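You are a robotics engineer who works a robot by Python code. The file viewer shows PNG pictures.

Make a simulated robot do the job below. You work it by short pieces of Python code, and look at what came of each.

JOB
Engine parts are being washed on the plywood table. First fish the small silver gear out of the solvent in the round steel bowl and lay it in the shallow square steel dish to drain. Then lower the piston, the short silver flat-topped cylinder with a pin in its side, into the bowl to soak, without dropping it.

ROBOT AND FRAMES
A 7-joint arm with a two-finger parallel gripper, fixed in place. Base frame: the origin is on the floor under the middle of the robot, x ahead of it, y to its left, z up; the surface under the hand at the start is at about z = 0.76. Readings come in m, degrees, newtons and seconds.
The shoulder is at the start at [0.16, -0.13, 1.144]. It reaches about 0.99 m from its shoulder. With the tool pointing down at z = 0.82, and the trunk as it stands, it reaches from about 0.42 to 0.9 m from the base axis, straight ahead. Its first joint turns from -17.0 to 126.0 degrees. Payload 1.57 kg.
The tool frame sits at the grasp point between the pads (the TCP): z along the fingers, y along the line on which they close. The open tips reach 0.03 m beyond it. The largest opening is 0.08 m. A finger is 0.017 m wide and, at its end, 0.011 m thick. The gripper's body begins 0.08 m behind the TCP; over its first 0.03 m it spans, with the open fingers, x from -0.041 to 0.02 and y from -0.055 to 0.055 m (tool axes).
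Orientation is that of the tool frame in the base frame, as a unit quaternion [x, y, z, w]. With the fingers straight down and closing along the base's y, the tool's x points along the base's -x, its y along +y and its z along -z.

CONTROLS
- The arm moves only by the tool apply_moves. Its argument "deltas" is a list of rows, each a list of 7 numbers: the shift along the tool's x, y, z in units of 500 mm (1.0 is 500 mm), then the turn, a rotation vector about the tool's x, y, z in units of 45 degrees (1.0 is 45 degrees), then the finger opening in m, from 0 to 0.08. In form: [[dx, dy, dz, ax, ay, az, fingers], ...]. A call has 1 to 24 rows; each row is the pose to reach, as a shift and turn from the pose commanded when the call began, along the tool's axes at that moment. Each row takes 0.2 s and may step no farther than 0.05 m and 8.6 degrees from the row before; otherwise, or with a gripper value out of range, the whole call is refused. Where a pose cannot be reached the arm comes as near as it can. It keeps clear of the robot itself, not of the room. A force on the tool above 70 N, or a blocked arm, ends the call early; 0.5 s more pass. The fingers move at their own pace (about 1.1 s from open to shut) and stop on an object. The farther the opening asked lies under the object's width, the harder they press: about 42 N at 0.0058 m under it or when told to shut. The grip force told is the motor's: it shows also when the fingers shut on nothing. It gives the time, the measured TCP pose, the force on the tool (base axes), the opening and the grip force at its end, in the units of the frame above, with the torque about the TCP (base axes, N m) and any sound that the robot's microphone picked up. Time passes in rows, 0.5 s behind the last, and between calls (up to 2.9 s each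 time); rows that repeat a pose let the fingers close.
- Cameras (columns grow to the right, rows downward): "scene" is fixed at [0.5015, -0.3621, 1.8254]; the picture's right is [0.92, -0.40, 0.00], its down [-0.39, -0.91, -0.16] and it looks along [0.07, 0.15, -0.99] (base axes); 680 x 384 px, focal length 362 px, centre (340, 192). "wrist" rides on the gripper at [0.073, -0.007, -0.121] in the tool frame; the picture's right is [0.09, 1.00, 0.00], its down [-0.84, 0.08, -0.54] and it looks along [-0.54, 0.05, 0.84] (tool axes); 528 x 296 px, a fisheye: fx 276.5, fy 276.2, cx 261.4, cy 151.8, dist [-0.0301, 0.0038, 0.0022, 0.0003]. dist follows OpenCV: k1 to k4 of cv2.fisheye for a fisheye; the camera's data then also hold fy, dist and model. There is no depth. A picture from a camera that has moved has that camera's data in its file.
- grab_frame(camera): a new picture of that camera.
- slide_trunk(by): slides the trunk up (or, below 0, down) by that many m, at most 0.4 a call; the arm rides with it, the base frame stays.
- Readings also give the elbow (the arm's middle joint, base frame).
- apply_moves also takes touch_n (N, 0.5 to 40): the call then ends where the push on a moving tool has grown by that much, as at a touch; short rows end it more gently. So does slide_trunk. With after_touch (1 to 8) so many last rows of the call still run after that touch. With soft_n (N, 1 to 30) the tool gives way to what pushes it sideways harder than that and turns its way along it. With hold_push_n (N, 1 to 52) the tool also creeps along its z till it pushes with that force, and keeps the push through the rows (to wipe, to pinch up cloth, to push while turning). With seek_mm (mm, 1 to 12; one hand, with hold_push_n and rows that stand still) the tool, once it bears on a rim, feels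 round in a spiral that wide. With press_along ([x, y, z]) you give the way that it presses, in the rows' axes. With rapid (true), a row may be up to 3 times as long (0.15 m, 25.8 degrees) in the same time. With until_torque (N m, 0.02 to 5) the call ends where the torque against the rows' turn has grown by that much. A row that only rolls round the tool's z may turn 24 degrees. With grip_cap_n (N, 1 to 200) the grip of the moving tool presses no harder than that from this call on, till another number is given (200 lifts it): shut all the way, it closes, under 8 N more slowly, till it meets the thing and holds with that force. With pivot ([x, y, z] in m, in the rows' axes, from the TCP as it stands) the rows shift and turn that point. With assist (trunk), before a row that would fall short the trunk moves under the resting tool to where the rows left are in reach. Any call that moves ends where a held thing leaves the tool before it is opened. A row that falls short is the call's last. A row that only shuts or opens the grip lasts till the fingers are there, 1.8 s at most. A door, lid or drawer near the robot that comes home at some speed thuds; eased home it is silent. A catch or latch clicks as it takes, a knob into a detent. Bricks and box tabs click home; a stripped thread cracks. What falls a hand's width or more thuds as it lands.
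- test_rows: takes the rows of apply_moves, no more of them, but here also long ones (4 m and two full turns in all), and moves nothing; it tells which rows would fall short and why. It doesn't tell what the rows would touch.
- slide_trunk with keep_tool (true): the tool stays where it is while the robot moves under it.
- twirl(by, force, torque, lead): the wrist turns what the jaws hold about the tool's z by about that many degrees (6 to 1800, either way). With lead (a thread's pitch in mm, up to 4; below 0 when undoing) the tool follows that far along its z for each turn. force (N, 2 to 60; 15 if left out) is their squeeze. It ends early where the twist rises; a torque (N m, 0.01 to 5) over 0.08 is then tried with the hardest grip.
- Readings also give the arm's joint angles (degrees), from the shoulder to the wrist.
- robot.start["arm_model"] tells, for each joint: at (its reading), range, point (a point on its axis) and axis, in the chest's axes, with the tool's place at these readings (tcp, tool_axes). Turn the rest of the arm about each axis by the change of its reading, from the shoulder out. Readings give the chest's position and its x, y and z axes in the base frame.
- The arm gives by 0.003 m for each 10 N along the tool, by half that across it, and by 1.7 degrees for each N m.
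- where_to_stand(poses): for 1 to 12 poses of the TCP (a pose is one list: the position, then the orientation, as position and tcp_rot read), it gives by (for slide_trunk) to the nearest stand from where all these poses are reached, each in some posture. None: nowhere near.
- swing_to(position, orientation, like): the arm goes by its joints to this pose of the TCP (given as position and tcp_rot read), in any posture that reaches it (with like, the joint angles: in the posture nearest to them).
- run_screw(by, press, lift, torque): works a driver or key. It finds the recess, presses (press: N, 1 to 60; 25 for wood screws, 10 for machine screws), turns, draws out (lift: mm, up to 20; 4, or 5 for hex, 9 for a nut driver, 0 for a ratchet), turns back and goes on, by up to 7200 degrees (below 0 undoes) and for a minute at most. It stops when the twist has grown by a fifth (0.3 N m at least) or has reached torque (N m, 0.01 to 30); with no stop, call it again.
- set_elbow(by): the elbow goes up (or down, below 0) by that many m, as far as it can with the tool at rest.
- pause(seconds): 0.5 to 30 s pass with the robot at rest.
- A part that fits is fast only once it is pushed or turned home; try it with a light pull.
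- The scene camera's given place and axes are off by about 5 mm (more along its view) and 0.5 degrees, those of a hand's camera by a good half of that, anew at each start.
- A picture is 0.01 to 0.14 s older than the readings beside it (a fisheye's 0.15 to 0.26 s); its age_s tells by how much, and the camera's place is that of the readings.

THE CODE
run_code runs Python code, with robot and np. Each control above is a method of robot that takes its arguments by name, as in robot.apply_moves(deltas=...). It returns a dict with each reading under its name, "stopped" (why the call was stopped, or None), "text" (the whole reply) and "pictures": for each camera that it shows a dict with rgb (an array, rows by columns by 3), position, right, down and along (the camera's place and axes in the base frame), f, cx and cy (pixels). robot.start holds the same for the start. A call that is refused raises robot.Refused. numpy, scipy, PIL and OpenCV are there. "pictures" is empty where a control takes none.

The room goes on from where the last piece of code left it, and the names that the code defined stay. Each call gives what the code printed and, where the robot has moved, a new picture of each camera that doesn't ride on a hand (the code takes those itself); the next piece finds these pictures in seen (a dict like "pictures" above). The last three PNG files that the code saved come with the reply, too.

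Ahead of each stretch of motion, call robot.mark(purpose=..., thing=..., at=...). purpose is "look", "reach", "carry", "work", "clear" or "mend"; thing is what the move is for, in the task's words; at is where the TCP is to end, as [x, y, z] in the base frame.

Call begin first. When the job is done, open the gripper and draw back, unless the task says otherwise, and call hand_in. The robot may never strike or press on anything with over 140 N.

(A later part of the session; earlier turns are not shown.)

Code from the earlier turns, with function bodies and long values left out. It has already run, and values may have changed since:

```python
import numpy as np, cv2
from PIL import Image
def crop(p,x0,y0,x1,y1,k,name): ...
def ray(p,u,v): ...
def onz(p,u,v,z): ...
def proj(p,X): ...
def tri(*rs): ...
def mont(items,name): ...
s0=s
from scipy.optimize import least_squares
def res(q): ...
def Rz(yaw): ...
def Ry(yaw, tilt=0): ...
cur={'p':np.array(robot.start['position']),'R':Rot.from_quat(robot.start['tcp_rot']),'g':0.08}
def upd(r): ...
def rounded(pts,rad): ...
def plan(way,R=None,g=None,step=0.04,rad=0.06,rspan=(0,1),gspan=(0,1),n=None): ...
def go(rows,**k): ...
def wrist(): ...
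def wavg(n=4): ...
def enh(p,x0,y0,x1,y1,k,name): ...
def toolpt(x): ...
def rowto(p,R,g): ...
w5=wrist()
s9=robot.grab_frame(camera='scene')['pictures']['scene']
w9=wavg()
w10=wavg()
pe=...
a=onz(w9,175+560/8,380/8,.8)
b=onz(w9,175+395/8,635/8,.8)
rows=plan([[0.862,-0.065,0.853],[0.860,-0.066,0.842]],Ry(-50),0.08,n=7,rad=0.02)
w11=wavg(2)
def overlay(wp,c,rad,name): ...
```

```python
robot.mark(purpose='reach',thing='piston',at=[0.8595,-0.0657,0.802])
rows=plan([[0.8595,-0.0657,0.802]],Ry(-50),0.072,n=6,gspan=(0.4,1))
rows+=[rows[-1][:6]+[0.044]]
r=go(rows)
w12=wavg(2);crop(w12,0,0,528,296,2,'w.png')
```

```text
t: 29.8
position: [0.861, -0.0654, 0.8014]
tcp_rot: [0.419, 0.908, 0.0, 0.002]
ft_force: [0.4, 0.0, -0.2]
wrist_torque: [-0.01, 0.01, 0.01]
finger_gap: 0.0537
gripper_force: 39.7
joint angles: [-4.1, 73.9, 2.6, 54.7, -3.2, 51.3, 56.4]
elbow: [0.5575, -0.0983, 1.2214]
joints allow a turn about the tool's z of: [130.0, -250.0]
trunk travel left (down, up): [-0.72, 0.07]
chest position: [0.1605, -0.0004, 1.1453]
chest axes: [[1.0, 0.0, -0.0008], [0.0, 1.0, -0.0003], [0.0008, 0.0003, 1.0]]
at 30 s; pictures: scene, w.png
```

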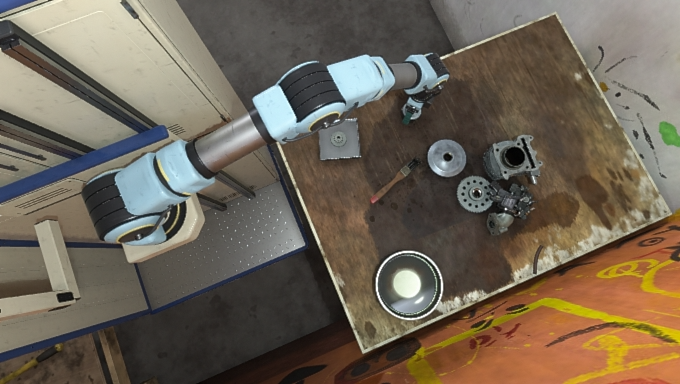

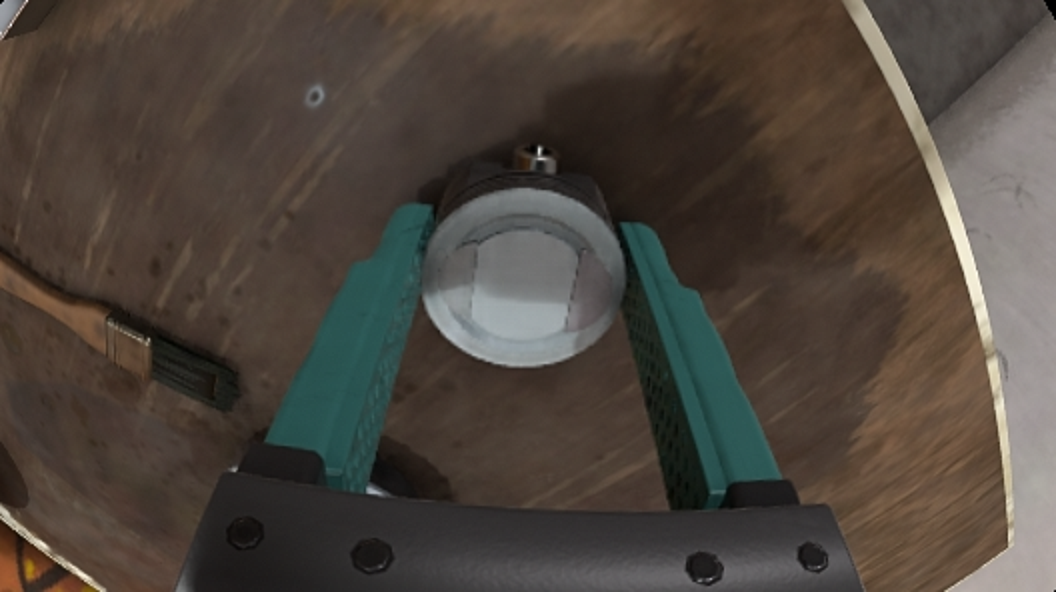

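```python
rows=plan([[0.853,-0.068,0.92],[0.638,-0.5205,0.925],[0.638,-0.5205,0.855]],Ry(-50),0.044,step=0.034,rad=0.07)
t=robot.test_rows(deltas=rows)['text'];print(len(rows),t)
assert t.startswith('every')
robot.mark(purpose='carry',thing='piston',at=[0.638,-0.5205,0.804])
r=go(rows)
w13=wavg(2);overlay(w13,[0.638,-0.5205,0.827],0.089,'w.png')
```

```text
22 every row is in reach
t: 34.5
position: [0.6344, -0.5224, 0.8538]
tcp_rot: [0.424, 0.906, 0.001, -0.001]
ft_force: [-0.6, -0.2, -1.7]
wrist_torque: [0.02, -0.04, 0.02]
finger_gap: 0.0537
gripper_force: 40.0
joint angles: [42.1, 57.2, 4.0, 83.6, -5.1, 39.6, 14.1]
elbow: [0.4295, -0.3693, 1.3299]
joints allow a turn about the tool's z of: [200.0, -220.0]
trunk travel left (down, up): [-0.72, 0.07]
chest position: [0.1605, 0.0004, 1.1442]
chest axes: [[1.0, -0.0001, -0.0007], [0.0001, 1.0, 0.0004], [0.0007, -0.0004, 1.0]]
at 35 s; pictures: scene, w.png
```

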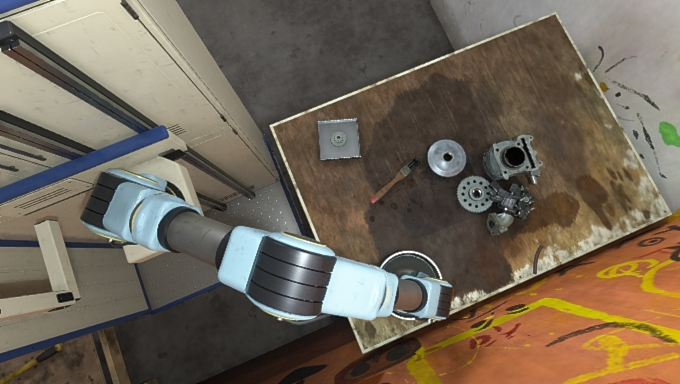

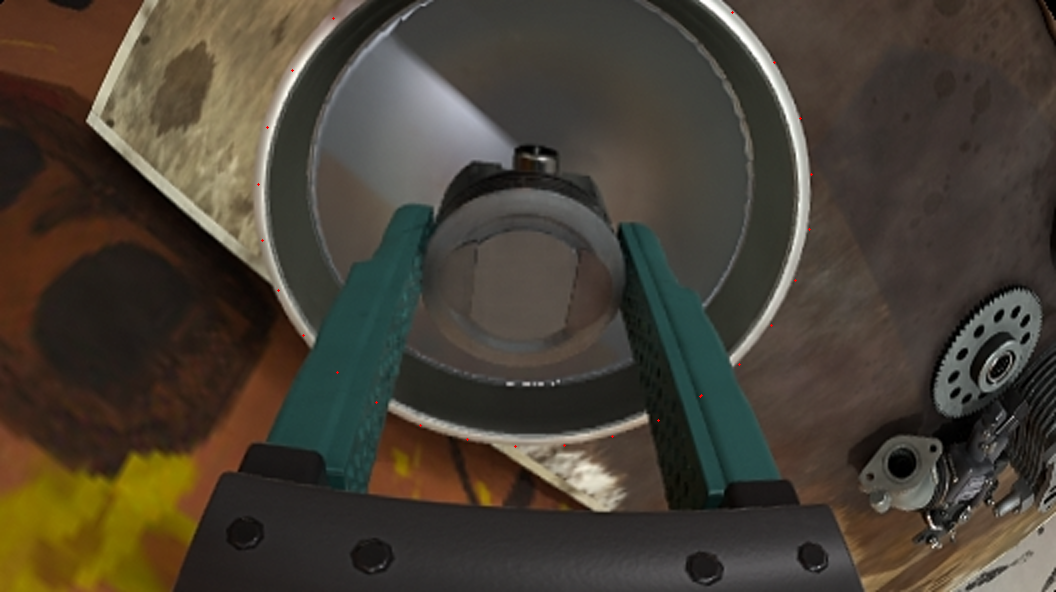

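```python
zs=list(np.arange(0.849,0.8135,-0.005))+[0.811,0.809]+list(np.arange(0.8075,0.796,-0.0012))
print(len(zs))
p0=cur['p'].copy()
rows=[rowto([*(p0[:2]+(np.array([0.6368,-0.5208])-p0[:2])*min(1,(i+1)/4)),z],Ry(-50),0.044) for i,z in enumerate(zs)]
r=go(rows,touch_n=3)
w14=wavg(2);crop(w14,0,0,528,296,2,'w.png')
```

```text
20
t: 38.1
position: [0.637, -0.5184, 0.8045]
tcp_rot: [0.424, 0.906, 0.001, -0.001]
ft_force: [-0.2, -0.3, 0.3]
wrist_torque: [0.01, -0.01, 0.01]
finger_gap: 0.0539
gripper_force: 39.7
joint angles: [41.4, 62.3, 3.5, 81.8, -5.1, 36.1, 14.4]
elbow: [0.4423, -0.3738, 1.2983]
joints allow a turn about the tool's z of: [200.0, -220.0]
trunk travel left (down, up): [-0.72, 0.07]
chest position: [0.1605, 0.0005, 1.1442]
chest axes: [[1.0, 0.0, -0.0006], [0.0, 1.0, 0.0004], [0.0006, -0.0004, 1.0]]
stopped in row 15: the force on the tool changed by as much as was asked; the commanded pose now lies on the row's line, as far along as the tool got
at 38 s; pictures: scene, w.png
```

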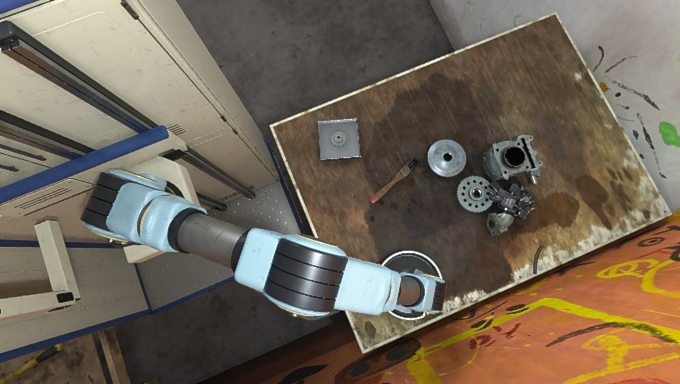

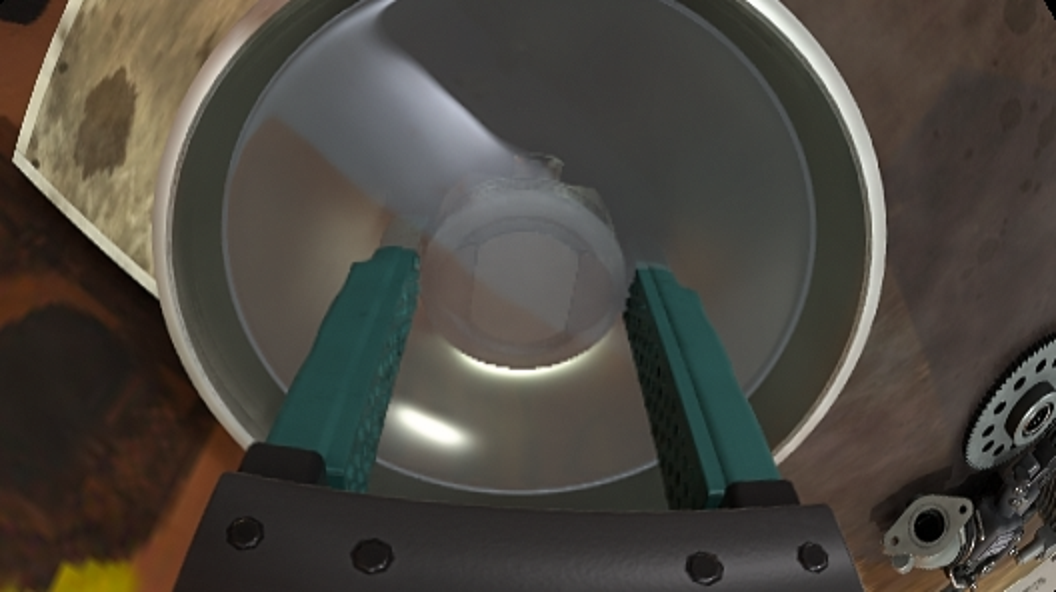

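```python
p=cur['p'].copy()
robot.mark(purpose='clear',thing='piston',at=[float(p[0]),float(p[1]),float(p[2]+0.17)])
r=go([rowto(p+[0,0,dz],cur['R'],0.068) for dz in (0,0.004,0.012,0.025,0.042,0.063,0.09,0.12,0.145,0.162,0.17)])
w15=wavg();crop(w15,0,0,528,296,2,'w.png')
s15=robot.grab_frame(camera='scene')['pictures']['scene'];mont([(s0,290,70,560,340,2),(s15,290,70,560,340,2)],'a.png');crop(s15,305,105,375,175,8,'b.png')
```

```text
t: 41.0
position: [0.6368, -0.5185, 0.9766]
tcp_rot: [0.424, 0.906, 0.001, -0.001]
ft_force: [-0.9, 1.0, 0.1]
wrist_torque: [0.0, 0.03, -0.02]
finger_gap: 0.0676
gripper_force: 0.0
joint angles: [41.9, 45.7, 4.2, 84.0, -3.7, 50.6, 13.5]
elbow: [0.3968, -0.3399, 1.3993]
joints allow a turn about the tool's z of: [200.0, -220.0]
trunk travel left (down, up): [-0.72, 0.07]
chest position: [0.1604, 0.0005, 1.1442]
chest axes: [[1.0, 0.0, -0.0006], [0.0, 1.0, 0.0003], [0.0006, -0.0003, 1.0]]
at 41 s; pictures: scene, w.png, a.png, b.png
```

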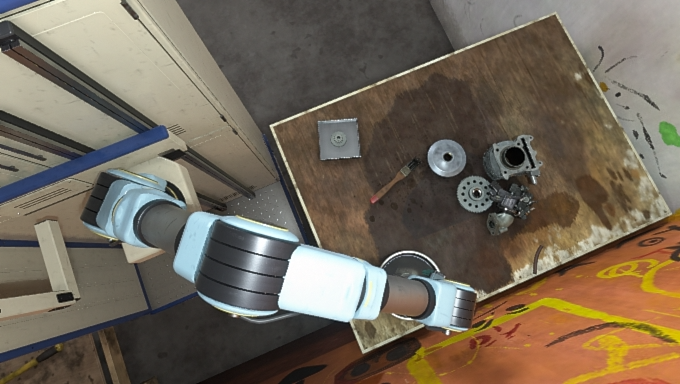

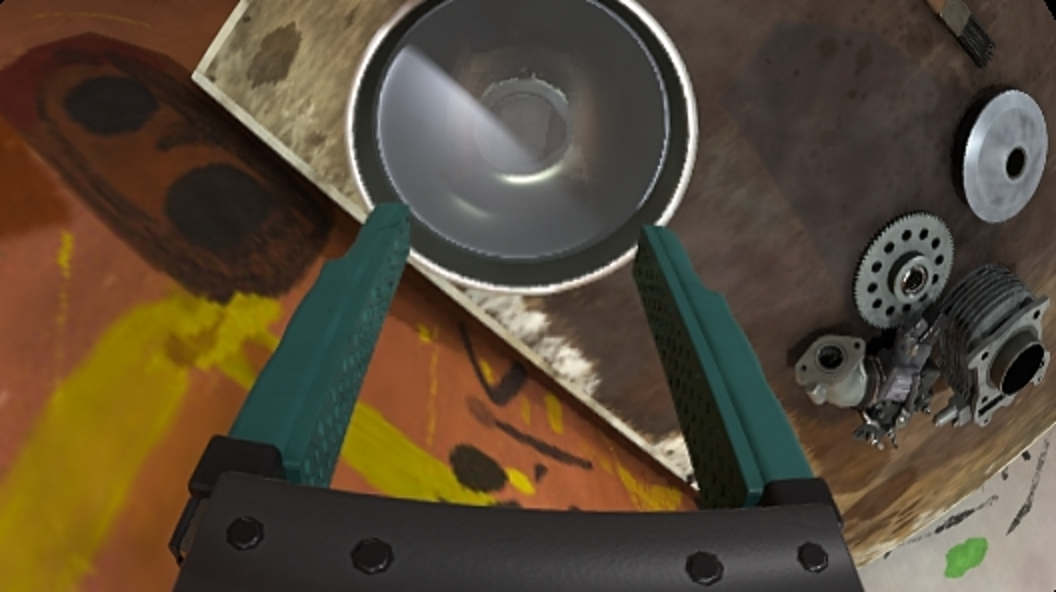

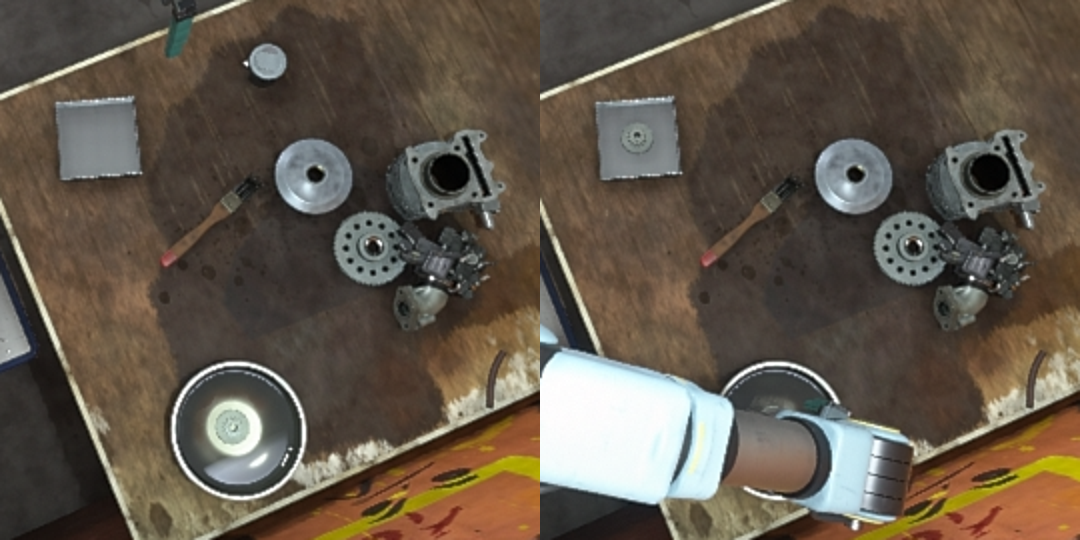

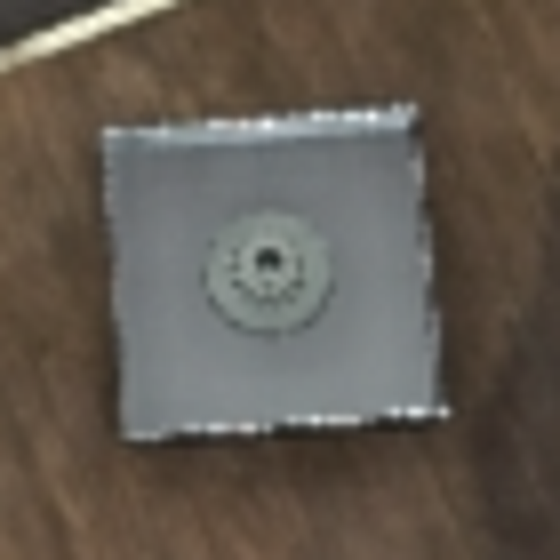

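Request:
hand_in()

```text
Handed in.
```

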